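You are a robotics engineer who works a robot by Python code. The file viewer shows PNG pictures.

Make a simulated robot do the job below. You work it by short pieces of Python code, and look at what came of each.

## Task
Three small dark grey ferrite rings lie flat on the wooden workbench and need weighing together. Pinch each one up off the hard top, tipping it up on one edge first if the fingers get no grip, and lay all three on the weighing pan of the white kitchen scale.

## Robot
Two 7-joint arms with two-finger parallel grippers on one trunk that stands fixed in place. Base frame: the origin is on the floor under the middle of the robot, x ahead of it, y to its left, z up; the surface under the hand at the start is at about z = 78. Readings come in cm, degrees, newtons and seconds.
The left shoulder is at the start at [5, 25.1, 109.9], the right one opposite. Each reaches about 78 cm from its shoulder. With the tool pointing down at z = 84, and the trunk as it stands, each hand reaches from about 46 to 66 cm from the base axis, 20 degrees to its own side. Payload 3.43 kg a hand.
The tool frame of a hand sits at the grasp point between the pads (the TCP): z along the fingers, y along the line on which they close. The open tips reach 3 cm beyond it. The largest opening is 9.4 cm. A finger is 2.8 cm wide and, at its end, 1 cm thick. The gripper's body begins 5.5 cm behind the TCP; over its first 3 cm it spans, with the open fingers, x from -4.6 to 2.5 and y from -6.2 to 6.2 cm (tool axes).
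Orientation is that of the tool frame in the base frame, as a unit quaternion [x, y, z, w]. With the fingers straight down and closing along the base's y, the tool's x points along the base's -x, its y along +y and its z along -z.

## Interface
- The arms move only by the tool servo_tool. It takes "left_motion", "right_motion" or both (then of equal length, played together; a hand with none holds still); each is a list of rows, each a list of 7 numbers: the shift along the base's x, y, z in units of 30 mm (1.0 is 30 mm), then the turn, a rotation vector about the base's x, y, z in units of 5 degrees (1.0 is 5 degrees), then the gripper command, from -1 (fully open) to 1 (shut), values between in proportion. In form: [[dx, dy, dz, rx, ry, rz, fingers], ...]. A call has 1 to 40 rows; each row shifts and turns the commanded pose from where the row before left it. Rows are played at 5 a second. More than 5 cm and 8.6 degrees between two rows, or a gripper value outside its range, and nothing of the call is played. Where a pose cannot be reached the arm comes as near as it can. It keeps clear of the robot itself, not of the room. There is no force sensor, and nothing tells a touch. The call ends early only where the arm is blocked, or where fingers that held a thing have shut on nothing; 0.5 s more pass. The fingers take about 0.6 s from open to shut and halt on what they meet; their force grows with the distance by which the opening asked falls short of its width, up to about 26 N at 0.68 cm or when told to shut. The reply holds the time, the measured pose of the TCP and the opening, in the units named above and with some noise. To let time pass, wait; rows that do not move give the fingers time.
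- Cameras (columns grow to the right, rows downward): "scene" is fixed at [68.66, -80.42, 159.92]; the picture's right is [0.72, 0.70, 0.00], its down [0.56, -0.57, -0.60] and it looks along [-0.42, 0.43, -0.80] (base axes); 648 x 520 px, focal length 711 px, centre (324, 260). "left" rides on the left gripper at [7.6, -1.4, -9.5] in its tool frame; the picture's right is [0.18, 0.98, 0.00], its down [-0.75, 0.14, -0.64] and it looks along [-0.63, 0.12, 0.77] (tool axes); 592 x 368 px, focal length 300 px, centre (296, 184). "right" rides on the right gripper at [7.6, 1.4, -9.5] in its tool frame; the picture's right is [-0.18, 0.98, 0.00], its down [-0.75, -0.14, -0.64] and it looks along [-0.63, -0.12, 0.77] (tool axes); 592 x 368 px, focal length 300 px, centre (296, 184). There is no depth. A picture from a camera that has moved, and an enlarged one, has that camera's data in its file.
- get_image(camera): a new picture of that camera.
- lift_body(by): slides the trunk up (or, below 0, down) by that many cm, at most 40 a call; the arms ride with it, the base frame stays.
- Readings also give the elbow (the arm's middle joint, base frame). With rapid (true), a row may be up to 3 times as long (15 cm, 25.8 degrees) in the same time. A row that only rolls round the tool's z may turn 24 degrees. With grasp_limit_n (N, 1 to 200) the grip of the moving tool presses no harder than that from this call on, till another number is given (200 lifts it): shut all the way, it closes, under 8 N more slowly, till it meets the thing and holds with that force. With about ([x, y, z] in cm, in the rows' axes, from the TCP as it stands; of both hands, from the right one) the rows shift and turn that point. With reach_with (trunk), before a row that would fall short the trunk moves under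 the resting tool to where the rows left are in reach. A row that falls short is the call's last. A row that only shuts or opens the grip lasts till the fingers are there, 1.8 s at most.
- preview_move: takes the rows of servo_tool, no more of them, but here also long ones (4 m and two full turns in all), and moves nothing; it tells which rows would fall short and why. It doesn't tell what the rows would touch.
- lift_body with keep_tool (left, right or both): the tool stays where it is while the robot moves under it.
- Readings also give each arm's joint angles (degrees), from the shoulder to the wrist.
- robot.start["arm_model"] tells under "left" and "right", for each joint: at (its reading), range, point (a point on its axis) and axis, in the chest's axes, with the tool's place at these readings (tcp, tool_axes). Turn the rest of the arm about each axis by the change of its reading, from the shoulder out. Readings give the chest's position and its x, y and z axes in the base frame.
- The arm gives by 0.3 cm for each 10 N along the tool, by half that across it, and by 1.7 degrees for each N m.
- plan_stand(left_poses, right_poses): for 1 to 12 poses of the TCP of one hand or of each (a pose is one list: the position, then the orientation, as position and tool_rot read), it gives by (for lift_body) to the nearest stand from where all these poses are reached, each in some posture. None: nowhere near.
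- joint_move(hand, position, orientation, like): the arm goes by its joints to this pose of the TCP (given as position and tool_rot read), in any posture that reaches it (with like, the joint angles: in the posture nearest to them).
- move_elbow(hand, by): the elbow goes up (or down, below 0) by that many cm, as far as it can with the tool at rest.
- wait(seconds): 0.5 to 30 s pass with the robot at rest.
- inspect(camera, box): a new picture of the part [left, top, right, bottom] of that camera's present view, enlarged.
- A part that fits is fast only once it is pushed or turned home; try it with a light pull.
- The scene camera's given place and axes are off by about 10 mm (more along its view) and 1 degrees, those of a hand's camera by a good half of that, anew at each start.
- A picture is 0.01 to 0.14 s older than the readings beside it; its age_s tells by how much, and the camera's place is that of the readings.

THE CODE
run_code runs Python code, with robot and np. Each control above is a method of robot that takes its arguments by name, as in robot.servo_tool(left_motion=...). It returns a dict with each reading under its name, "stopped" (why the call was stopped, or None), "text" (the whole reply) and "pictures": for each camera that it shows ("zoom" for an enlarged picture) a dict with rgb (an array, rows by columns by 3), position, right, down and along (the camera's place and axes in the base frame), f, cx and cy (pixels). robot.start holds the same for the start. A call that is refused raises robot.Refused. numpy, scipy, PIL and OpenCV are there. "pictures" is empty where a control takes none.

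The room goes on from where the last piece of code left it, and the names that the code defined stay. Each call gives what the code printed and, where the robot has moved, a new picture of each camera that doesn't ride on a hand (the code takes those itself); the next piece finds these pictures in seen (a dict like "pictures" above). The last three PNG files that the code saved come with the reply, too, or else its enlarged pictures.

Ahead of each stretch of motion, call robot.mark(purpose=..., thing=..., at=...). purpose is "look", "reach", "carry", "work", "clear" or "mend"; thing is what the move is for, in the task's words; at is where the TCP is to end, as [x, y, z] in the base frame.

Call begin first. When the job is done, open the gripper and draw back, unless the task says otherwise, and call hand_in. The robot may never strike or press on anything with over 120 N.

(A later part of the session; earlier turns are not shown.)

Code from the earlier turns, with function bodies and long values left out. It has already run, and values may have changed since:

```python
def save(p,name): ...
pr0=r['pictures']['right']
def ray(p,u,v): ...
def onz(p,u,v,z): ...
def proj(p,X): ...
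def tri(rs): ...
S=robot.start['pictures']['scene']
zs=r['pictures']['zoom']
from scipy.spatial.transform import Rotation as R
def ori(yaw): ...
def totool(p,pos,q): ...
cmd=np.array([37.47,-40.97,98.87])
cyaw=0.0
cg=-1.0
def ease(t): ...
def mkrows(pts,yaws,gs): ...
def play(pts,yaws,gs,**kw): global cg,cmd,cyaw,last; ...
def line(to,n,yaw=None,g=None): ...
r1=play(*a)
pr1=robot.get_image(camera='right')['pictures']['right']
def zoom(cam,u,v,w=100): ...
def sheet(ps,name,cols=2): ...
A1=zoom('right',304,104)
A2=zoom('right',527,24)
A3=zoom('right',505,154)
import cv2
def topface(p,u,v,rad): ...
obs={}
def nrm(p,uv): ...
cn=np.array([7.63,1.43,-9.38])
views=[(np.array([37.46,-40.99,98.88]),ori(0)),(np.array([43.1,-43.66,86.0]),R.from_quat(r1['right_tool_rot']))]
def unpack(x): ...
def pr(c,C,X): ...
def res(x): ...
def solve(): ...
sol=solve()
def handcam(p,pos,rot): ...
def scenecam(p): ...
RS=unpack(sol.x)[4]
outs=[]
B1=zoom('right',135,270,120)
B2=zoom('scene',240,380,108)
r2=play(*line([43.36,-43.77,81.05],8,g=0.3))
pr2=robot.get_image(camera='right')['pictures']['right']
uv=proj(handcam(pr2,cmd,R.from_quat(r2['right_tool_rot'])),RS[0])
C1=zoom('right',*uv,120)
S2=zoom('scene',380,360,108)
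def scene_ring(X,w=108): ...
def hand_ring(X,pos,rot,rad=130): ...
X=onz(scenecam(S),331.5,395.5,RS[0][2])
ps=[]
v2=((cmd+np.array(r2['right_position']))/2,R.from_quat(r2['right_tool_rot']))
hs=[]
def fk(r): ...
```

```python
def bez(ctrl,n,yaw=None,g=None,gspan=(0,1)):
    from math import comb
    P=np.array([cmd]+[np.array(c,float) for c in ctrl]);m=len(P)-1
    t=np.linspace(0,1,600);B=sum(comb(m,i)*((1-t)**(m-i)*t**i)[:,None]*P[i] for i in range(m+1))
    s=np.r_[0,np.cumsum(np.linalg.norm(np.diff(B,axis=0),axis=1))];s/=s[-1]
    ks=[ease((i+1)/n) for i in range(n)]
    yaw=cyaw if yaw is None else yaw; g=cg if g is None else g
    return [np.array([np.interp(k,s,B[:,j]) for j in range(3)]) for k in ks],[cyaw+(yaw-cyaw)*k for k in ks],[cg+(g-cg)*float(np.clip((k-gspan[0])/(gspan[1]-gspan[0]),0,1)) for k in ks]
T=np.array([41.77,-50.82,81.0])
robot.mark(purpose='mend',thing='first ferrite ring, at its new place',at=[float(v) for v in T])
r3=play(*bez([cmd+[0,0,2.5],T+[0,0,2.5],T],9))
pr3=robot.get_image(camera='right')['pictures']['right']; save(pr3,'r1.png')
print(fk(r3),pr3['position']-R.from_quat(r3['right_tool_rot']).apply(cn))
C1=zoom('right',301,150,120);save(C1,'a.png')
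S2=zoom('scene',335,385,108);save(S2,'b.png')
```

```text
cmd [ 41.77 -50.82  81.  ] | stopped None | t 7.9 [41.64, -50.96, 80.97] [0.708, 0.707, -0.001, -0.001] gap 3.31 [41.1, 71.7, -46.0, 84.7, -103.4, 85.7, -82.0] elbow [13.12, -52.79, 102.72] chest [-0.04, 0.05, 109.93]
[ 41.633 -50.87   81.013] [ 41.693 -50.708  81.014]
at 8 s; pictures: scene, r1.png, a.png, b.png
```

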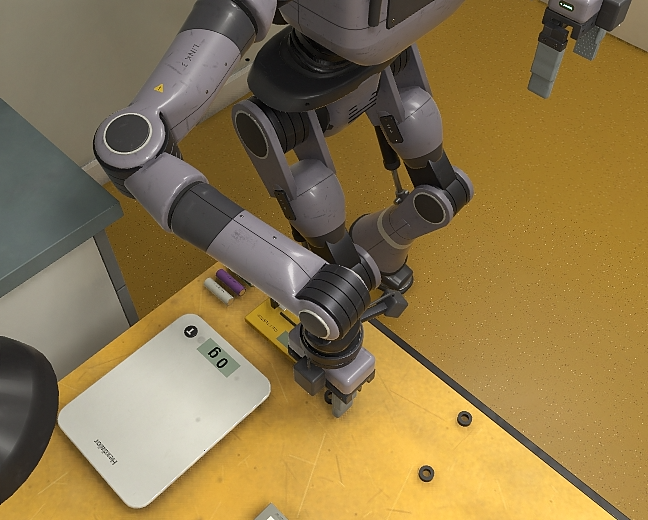

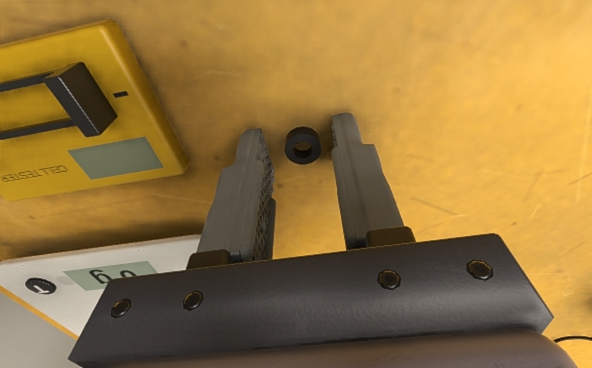

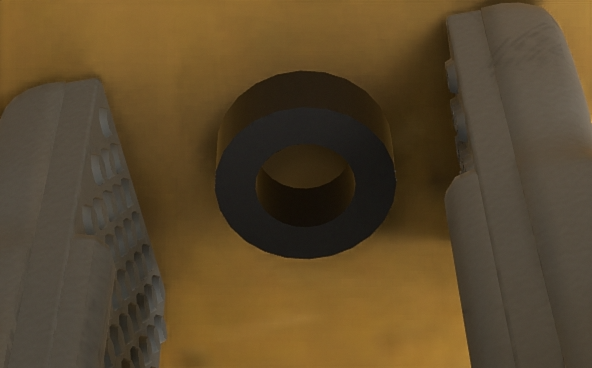

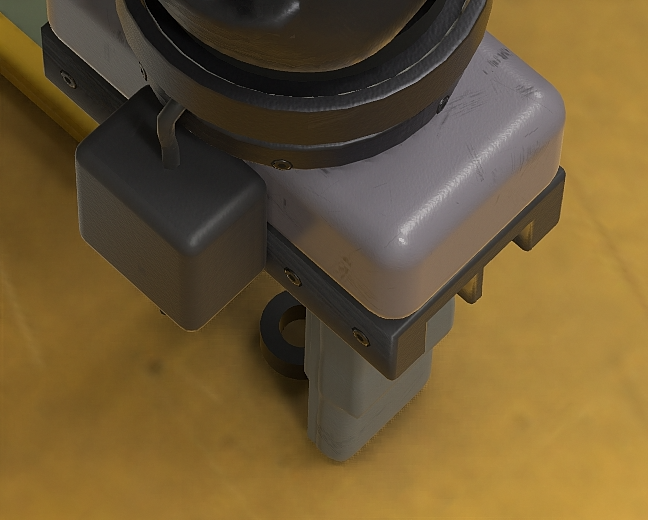

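```python
robot.mark(purpose='reach',thing='first ferrite ring',at=[float(v) for v in cmd])
r4=play([cmd.copy()],[cyaw],[1.0],grasp_limit_n=12)
C2=zoom('right',301,150,120);save(C2,'a.png')
sc=scenecam(zs)
for uv in [(372,42),(565,222),(250,508),(58,292),(372,94),(180,366)]: print(uv,onz(sc,*uv,79.72))
```

```text
cmd [ 41.77 -50.82  81.  ] | stopped None | t 9.7 [41.62, -50.96, 80.96] [0.707, 0.707, 0.0, 0.0] gap 1.49 [40.9, 71.9, -46.0, 85.0, -103.2, 85.3, -81.9] elbow [13.14, -52.94, 102.72] chest [-0.03, 0.05, 109.93]
(372, 42) [ 19.71  -55.187  79.72 ]
(565, 222) [ 36.547 -55.285  79.72 ]
(250, 508) [ 36.74  -76.903  79.72 ]
(58, 292) [ 20.113 -77.165  79.72 ]
(372, 94) [ 22.52  -57.492  79.72 ]
(180, 366) [ 28.214 -75.024  79.72 ]
at 10 s; pictures: scene, a.png
```

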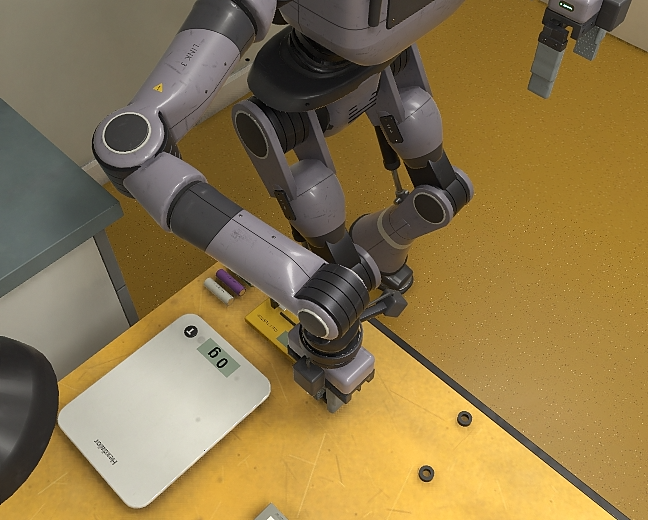

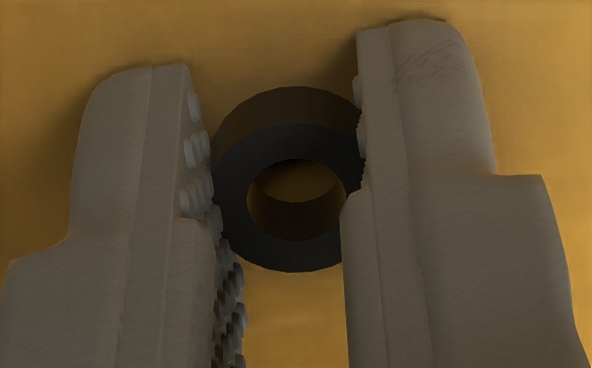

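```python
T=np.array([28.5,-68.2,82.88])
robot.mark(purpose='carry',thing='first ferrite ring to the weighing pan',at=[float(v) for v in T])
a=bez([cmd+[0,0,7.5],T+[0,0,6.5],T],17)
print(np.array(a[0]))
t=robot.preview_move(right_motion=mkrows(*a))['text'];print(t)
if 'every row' in t:
    r5=play(*a)
    pr5=robot.get_image(camera='right')['pictures']['right']; save(pr5,'r1.png')
    print(fk(r5),pr5['position']-R.from_quat(r5['right_tool_rot']).apply(cn))
    C3=zoom('right',301,150,120);save(C3,'a.png')
    S3=zoom('scene',185,395,150);save(S3,'b.png')
```

```text
[[ 41.764 -50.827  81.264]
 [ 41.687 -50.929  82.001]
 [ 41.394 -51.312  83.061]
 [ 40.784 -52.112  84.2  ]
 [ 39.874 -53.303  85.219]
 [ 38.741 -54.788  86.04 ]
 [ 37.456 -56.47   86.649]
 [ 36.081 -58.271  87.044]
 [ 34.67  -60.119  87.227]
 [ 33.274 -61.947  87.197]
 [ 31.946 -63.687  86.95 ]
 [ 30.741 -65.265  86.475]
 [ 29.728 -66.591  85.766]
 [ 28.995 -67.552  84.846]
 [ 28.612 -68.053  83.87 ]
 [ 28.507 -68.19   83.144]
 [ 28.5   -68.2    82.88 ]]
every row is in reach
cmd [ 28.5  -68.2   82.88] | stopped None | t 13.3 [28.58, -68.3, 82.64] [0.707, 0.707, 0.0, 0.0] gap 1.49 [30.7, 96.5, -55.9, 71.7, -76.0, 68.3, -115.5] elbow [5.0, -54.92, 111.9] chest [-0.02, 0.03, 109.93]
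[ 28.54  -68.214  82.788] [ 28.59 -68.22  82.72]
at 13 s; pictures: scene, r1.png, a.png, b.png
```

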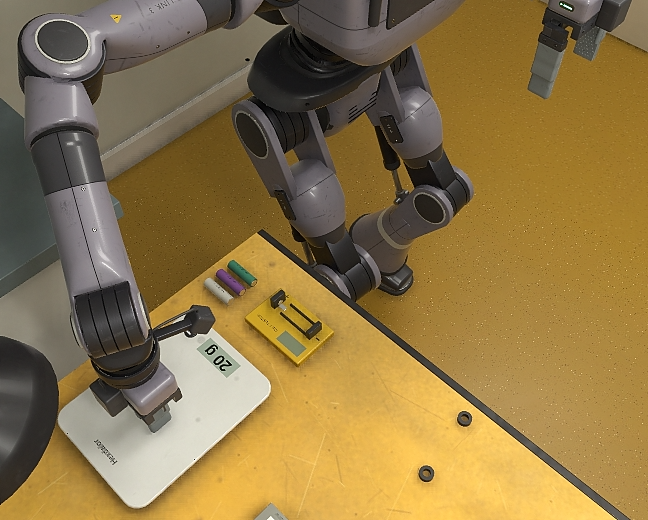

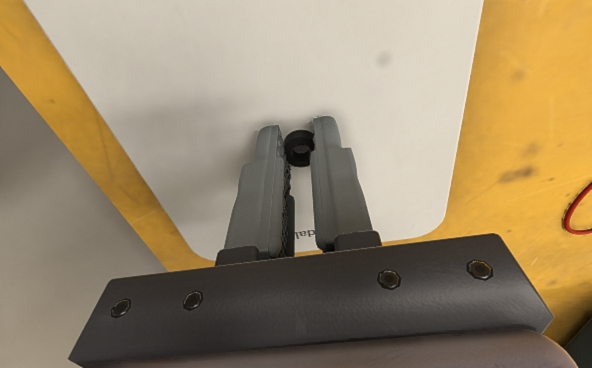

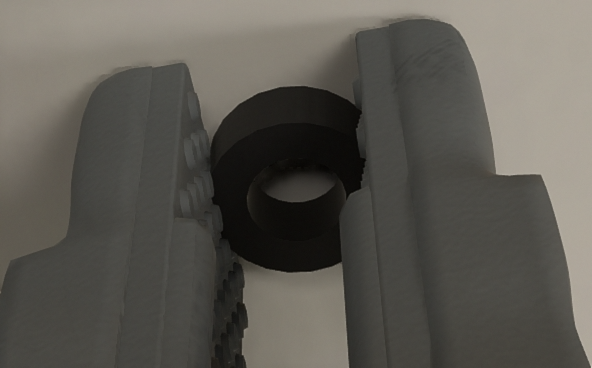

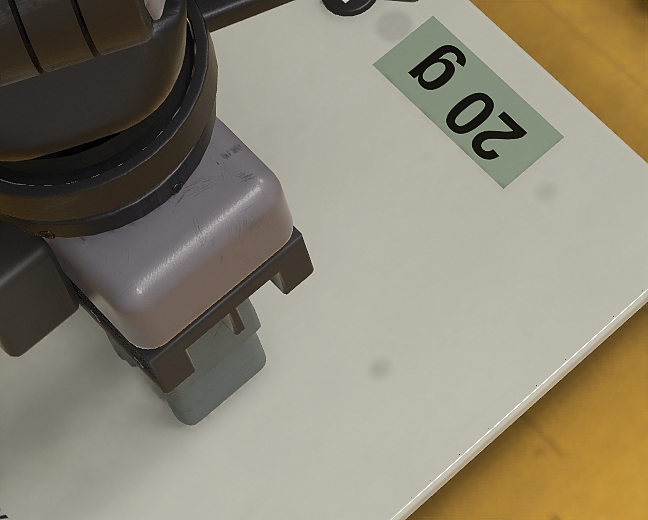

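```python
def meas(r,p): return (np.array(r['right_position'])+fk(r)+p['position']-R.from_quat(r['right_tool_rot']).apply(cn))/3
robot.mark(purpose='clear',thing='first ferrite ring',at=[float(v) for v in cmd])
r6=play([cmd.copy()],[cyaw],[0.3])
C4=zoom('right',301,150,120);save(C4,'b.png')
m=(meas(r6,C4)+meas(r5,pr5))/2;print(m)
cmd=0.3*cmd+0.7*m
Y,_=scene_ring(RS[1]);print(Y)
T=np.array([Y[0],Y[1],81.0])
a=bez([cmd+[0,0,7.5],T+[0,0,9],T],21)
print(np.array(a[0]))
t=robot.preview_move(right_motion=mkrows(*a))['text'];print(t)
if 'every row' in t and np.linalg.norm(Y-RS[1])<0.3 and r6['right_finger_gap']>2.8:
    robot.mark(purpose='reach',thing='second ferrite ring',at=[float(v) for v in T])
    r7=play(*a)
    pr7=robot.get_image(camera='right')['pictures']['right']; save(pr7,'r1.png')
    print(meas(r7,pr7))
    C5=zoom('right',301,150,120);save(C5,'a.png')
```

```text
cmd [ 28.5  -68.2   82.88] | stopped None | t 14.1 [28.61, -68.3, 82.64] [0.707, 0.707, 0.001, 0.0] gap 3.3 [30.7, 96.4, -55.8, 71.6, -76.1, 68.4, -115.5] elbow [4.88, -55.03, 111.98] chest [-0.02, 0.05, 109.93]
[ 28.588 -68.239  82.713]
[ 55.658 -41.39   78.517]
[[ 28.574 -68.214  83.043]
 [ 28.748 -68.042  83.805]
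 [ 29.322 -67.474  84.781]
 [ 30.326 -66.48   85.697]
 [ 31.672 -65.146  86.465]
 [ 33.284 -63.55   87.079]
 [ 35.1   -61.752  87.544]
 [ 37.07  -59.8    87.866]
 [ 39.147 -57.743  88.048]
 [ 41.287 -55.623  88.09 ]
 [ 43.446 -53.485  87.992]
 [ 45.58  -51.372  87.753]
 [ 47.643 -49.328  87.37 ]
 [ 49.59  -47.4    86.839]
 [ 51.37  -45.637  86.152]
 [ 52.926 -44.096  85.303]
 [ 54.189 -42.845  84.293]
 [ 55.073 -41.969  83.161]
 [ 55.525 -41.522  82.064]
 [ 55.649 -41.399  81.28 ]
 [ 55.658 -41.39   81.   ]]
every row is in reach
cmd [ 55.658 -41.39   81.   ] | stopped None | t 18.6 [55.57, -41.38, 81.09] [0.707, 0.707, 0.0, 0.0] gap 3.31 [61.4, 39.1, -49.8, 53.9, -119.9, 93.0, -83.8] elbow [26.73, -43.1, 99.7] chest [-0.01, 0.03, 109.93]
[ 55.565 -41.329  81.061]
at 19 s; pictures: scene, b.png, r1.png, a.png
```

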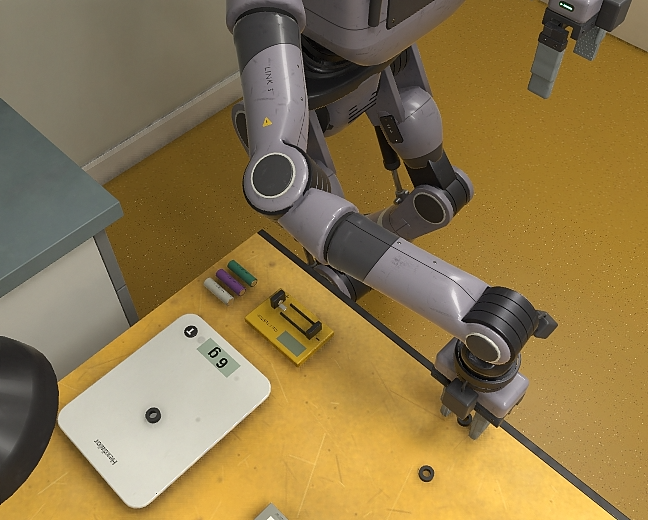

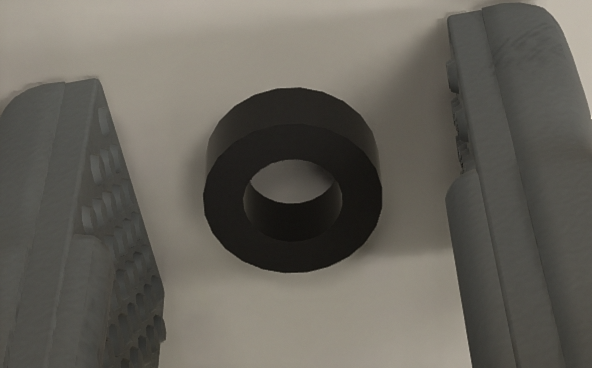

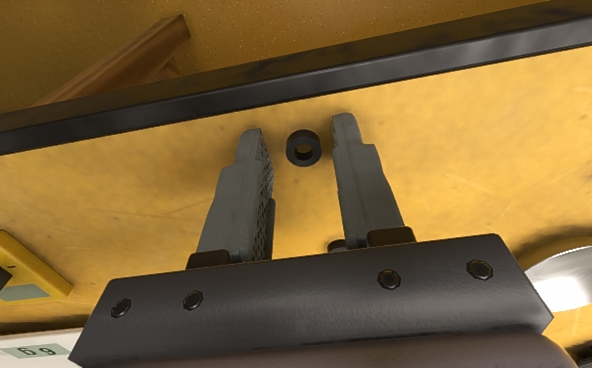

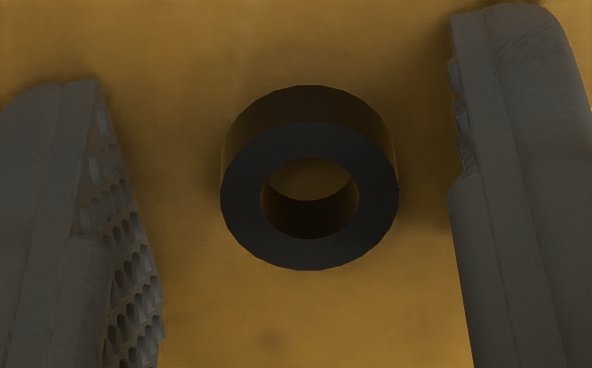

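```python
r8=play([cmd.copy()],[cyaw],[1.0],grasp_limit_n=12)
C6=zoom('right',301,150,120);save(C6,'b.png')
T=np.array([26.5,-65.0,82.85])
a=bez([cmd+[0,0,9],T+[0,0,7.5],T],22)
t=robot.preview_move(right_motion=mkrows(*a))['text'];print(t)
if 'every row' in t and 1.35<r8['right_finger_gap']<1.9:
    robot.mark(purpose='carry',thing='second ferrite ring to the weighing pan',at=[float(v) for v in T])
    r9=play(*a)
    pr9=robot.get_image(camera='right')['pictures']['right']; save(pr9,'r1.png')
    print(meas(r9,pr9))
    C7=zoom('right',301,150,120);save(C7,'a.png')
```

```text
cmd [ 55.658 -41.39   81.   ] | stopped None | t 20.2 [55.53, -41.42, 81.06] [0.707, 0.707, 0.0, 0.0] gap 1.51 [61.4, 39.2, -49.8, 54.0, -119.9, 93.0, -83.8] elbow [26.73, -43.1, 99.7] chest [-0.02, 0.03, 109.93]
every row is in reach
cmd [ 26.5  -65.    82.85] | stopped None | t 25.1 [26.57, -64.97, 82.9] [0.707, 0.707, 0.0, 0.0] gap 1.51 [30.6, 103.9, -61.7, 84.7, -73.5, 61.8, -109.8] elbow [3.15, -54.46, 114.97] chest [-0.02, 0.03, 109.93]
[ 26.553 -64.942  82.922]
at 25 s; pictures: scene, b.png, r1.png, a.png
```

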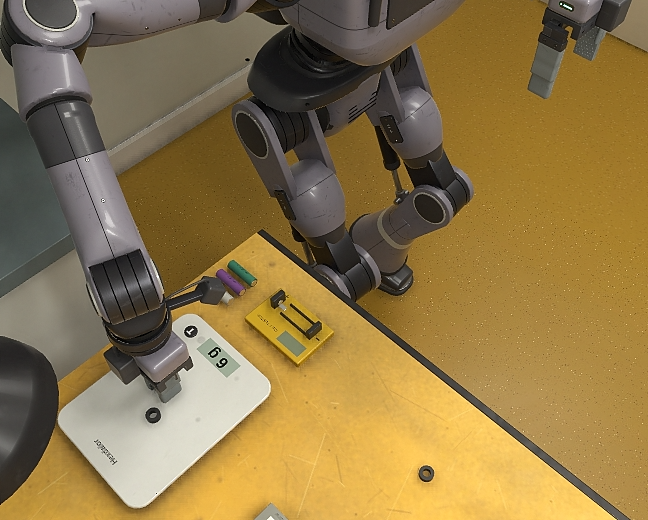

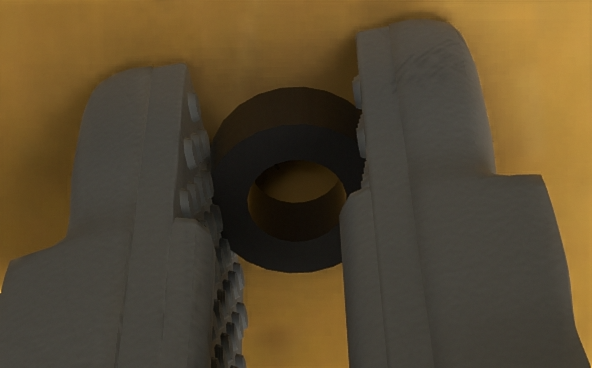

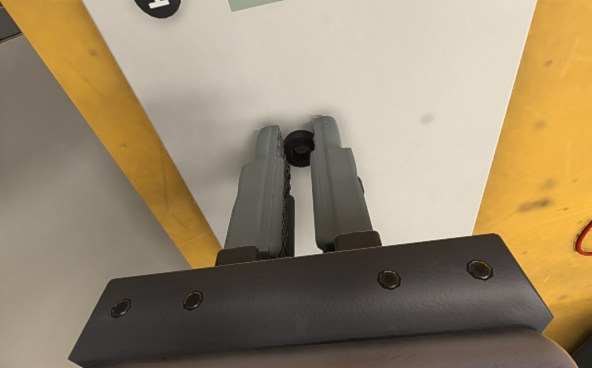

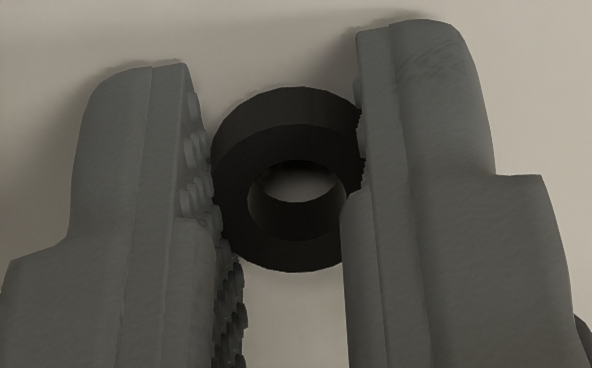

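```python
Y,_=scene_ring(RS[2]);print(Y)
d=cmd+[0,0,-0.13]
r10=play([d,d],[cyaw]*2,[1.0,0.3])
C8=zoom('right',301,150,120);save(C8,'b.png')
print(meas(r10,C8))
T=np.array([Y[0]+0.05,Y[1],81.0])
a=bez([cmd+[0,0,7.5],T+[0,0,9],T],21)
t=robot.preview_move(right_motion=mkrows(*a))['text'];print(t)
if 'every row' in t and np.linalg.norm(Y-RS[2])<0.3 and r10['right_finger_gap']>2.8:
    robot.mark(purpose='reach',thing='third ferrite ring',at=[float(v) for v in T])
    r11=play(*a)
    pr11=robot.get_image(camera='right')['pictures']['right']; save(pr11,'r1.png')
    print(meas(r11,pr11))
    C9=zoom('right',301,150,120);save(C9,'a.png')
```

```text
[ 56.681 -50.105  78.517]
cmd [ 26.5  -65.    82.72] | stopped None | t 26.0 [26.48, -64.95, 82.81] [0.707, 0.707, 0.0, 0.0] gap 3.35 [30.5, 103.8, -61.7, 84.7, -73.5, 61.6, -109.8] elbow [3.09, -54.21, 114.97] chest [-0.02, 0.03, 109.93]
[ 26.503 -64.913  82.799]
every row is in reach
cmd [ 56.731 -50.105  81.   ] | stopped None | t 30.5 [56.67, -50.14, 81.04] [0.707, 0.707, 0.0, 0.0] gap 3.35 [70.9, 34.3, -48.6, 23.0, -123.7, 86.6, -105.9] elbow [29.42, -40.57, 102.57] chest [-0.03, 0.03, 109.93]
[ 56.596 -50.138  81.006]
at 31 s; pictures: scene, b.png, r1.png, a.png
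```

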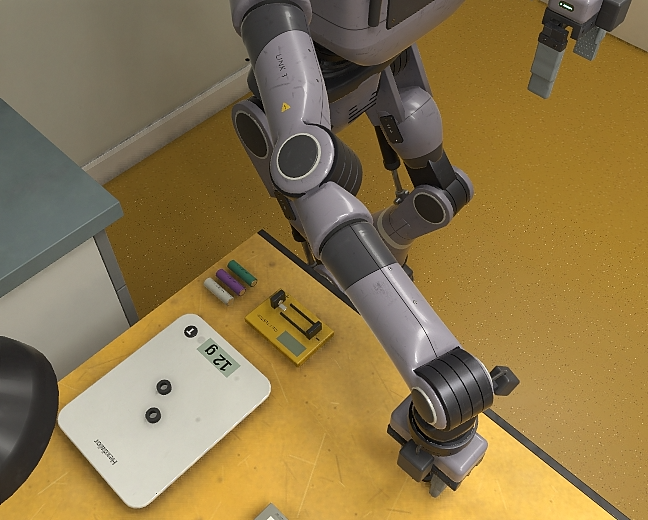

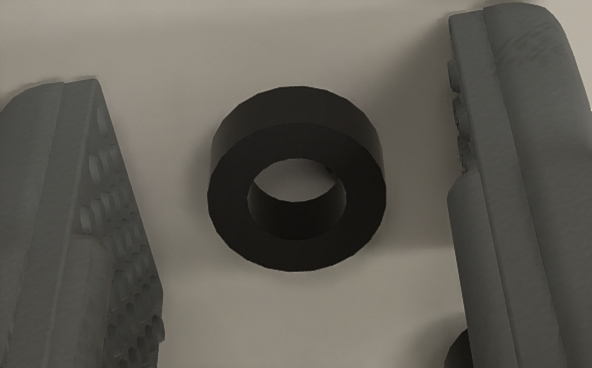

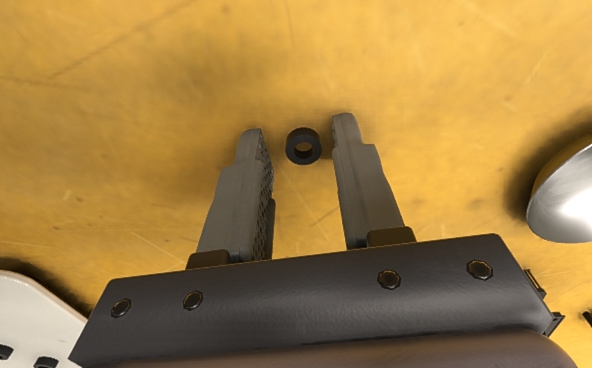

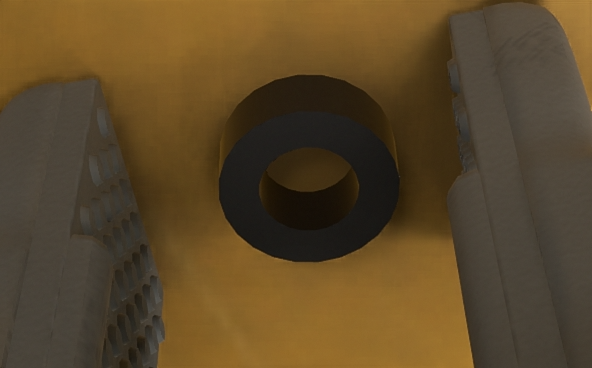

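```python
r12=play([cmd.copy()],[cyaw],[1.0],grasp_limit_n=12)
C10=zoom('right',301,150,120);save(C10,'b.png')
T=np.array([30.9,-64.9,82.75])
a=bez([cmd+[0,0,9],T+[0,0,7.5],T],20)
t=robot.preview_move(right_motion=mkrows(*a))['text'];print(t)
if 'every row' in t and 1.35<r12['right_finger_gap']<1.9:
    robot.mark(purpose='carry',thing='third ferrite ring to the weighing pan',at=[float(v) for v in T])
    r13=play(*a)
    pr13=robot.get_image(camera='right')['pictures']['right']; save(pr13,'r1.png')
    print(meas(r13,pr13))
    C11=zoom('right',301,150,120);save(C11,'a.png')
```

```text
cmd [ 56.731 -50.105  81.   ] | stopped None | t 32.3 [56.69, -50.13, 81.04] [0.707, 0.707, 0.0, 0.0] gap 1.53 [70.9, 34.3, -48.6, 23.1, -123.7, 86.6, -105.9] elbow [29.42, -40.57, 102.57] chest [-0.02, 0.03, 109.93]
every row is in reach
cmd [ 30.9  -64.9   82.75] | stopped None | t 36.6 [30.82, -64.93, 82.81] [0.707, 0.707, 0.0, 0.001] gap 1.53 [28.3, 95.3, -50.6, 77.5, -80.2, 69.4, -107.6] elbow [5.5, -54.77, 111.78] chest [-0.02, 0.03, 109.93]
[ 30.789 -64.992  82.833]
at 37 s; pictures: scene, b.png, r1.png, a.png
```

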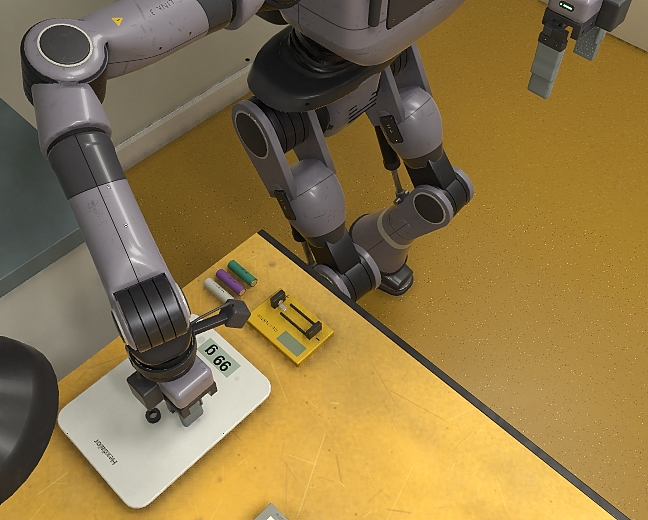

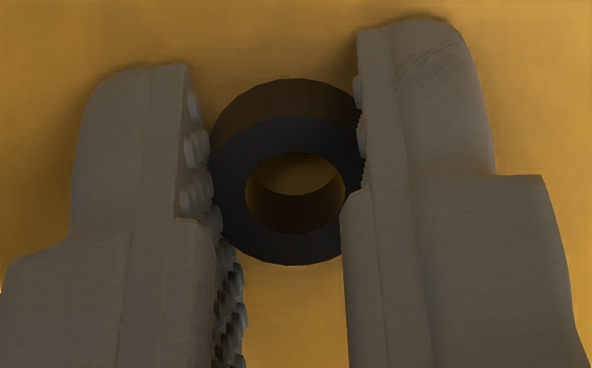

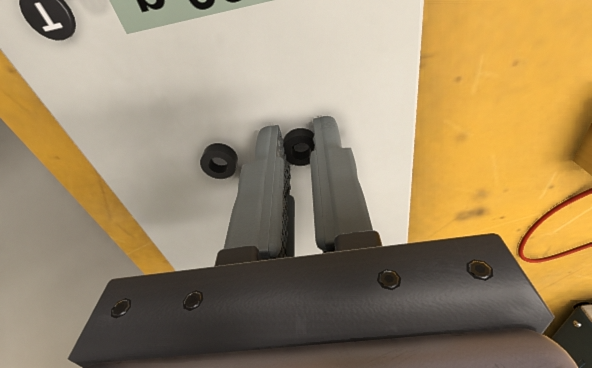

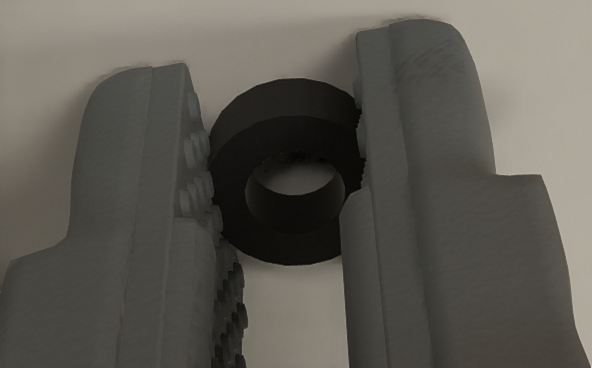

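```python
T=np.array([38.0,-53.0,94.0])
robot.mark(purpose='clear',thing='third ferrite ring and the scale',at=[float(v) for v in T])
cg=0.3
a=bez([cmd+[0,0,9],T],12,g=-1.0,gspan=(0.3,1))
a=([cmd.copy()]+a[0],[cyaw]+a[1],[0.3]+a[2])
t=robot.preview_move(right_motion=mkrows(*a))['text'];print(t)
if 'every row' in t:
    r14=play(*a)
    Z=robot.inspect(camera='scene',box=[40,290,300,520])['pictures']['zoom'];save(Z,'a.png')
    save(robot.get_image(camera='right')['pictures']['right'],'r1.png')
```

```text
every row is in reach
cmd [ 38. -53.  94.] | stopped None | t 39.9 [37.94, -53.02, 94.1] [0.708, 0.706, -0.001, 0.002] gap 9.23 [40.7, 81.5, -28.7, 92.9, -96.2, 102.5, -82.7] elbow [9.81, -54.65, 106.9] chest [-0.01, 0.03, 109.93]
at 40 s; pictures: scene, a.png, r1.png
```

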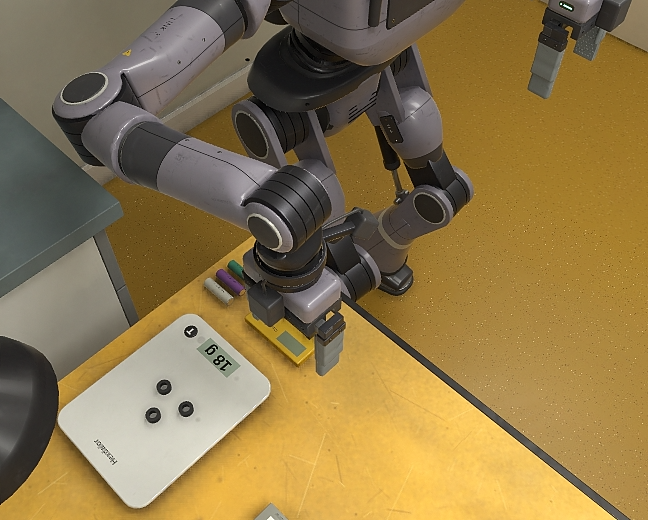

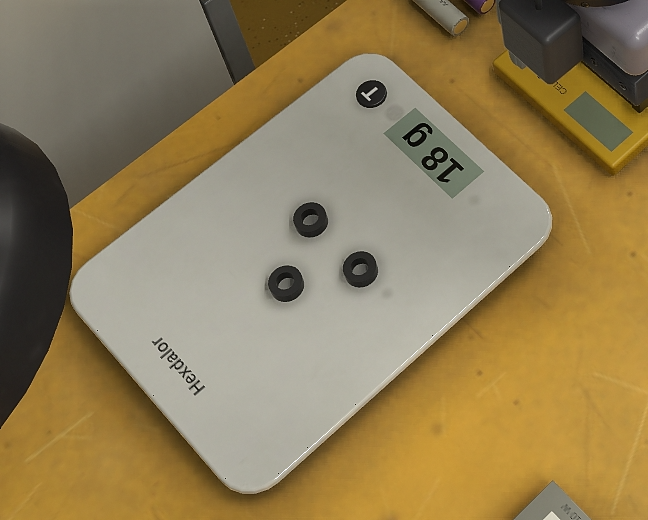

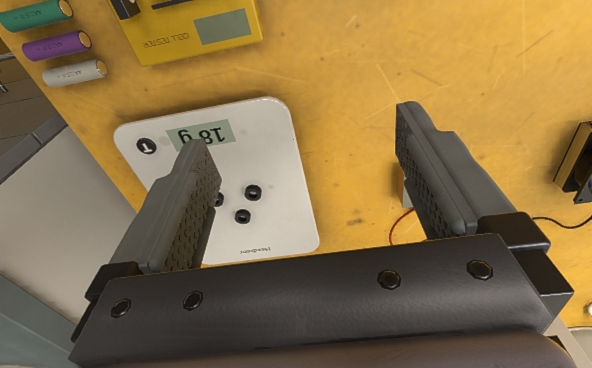

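Request:
hand_in()

```text
Handed in.
```

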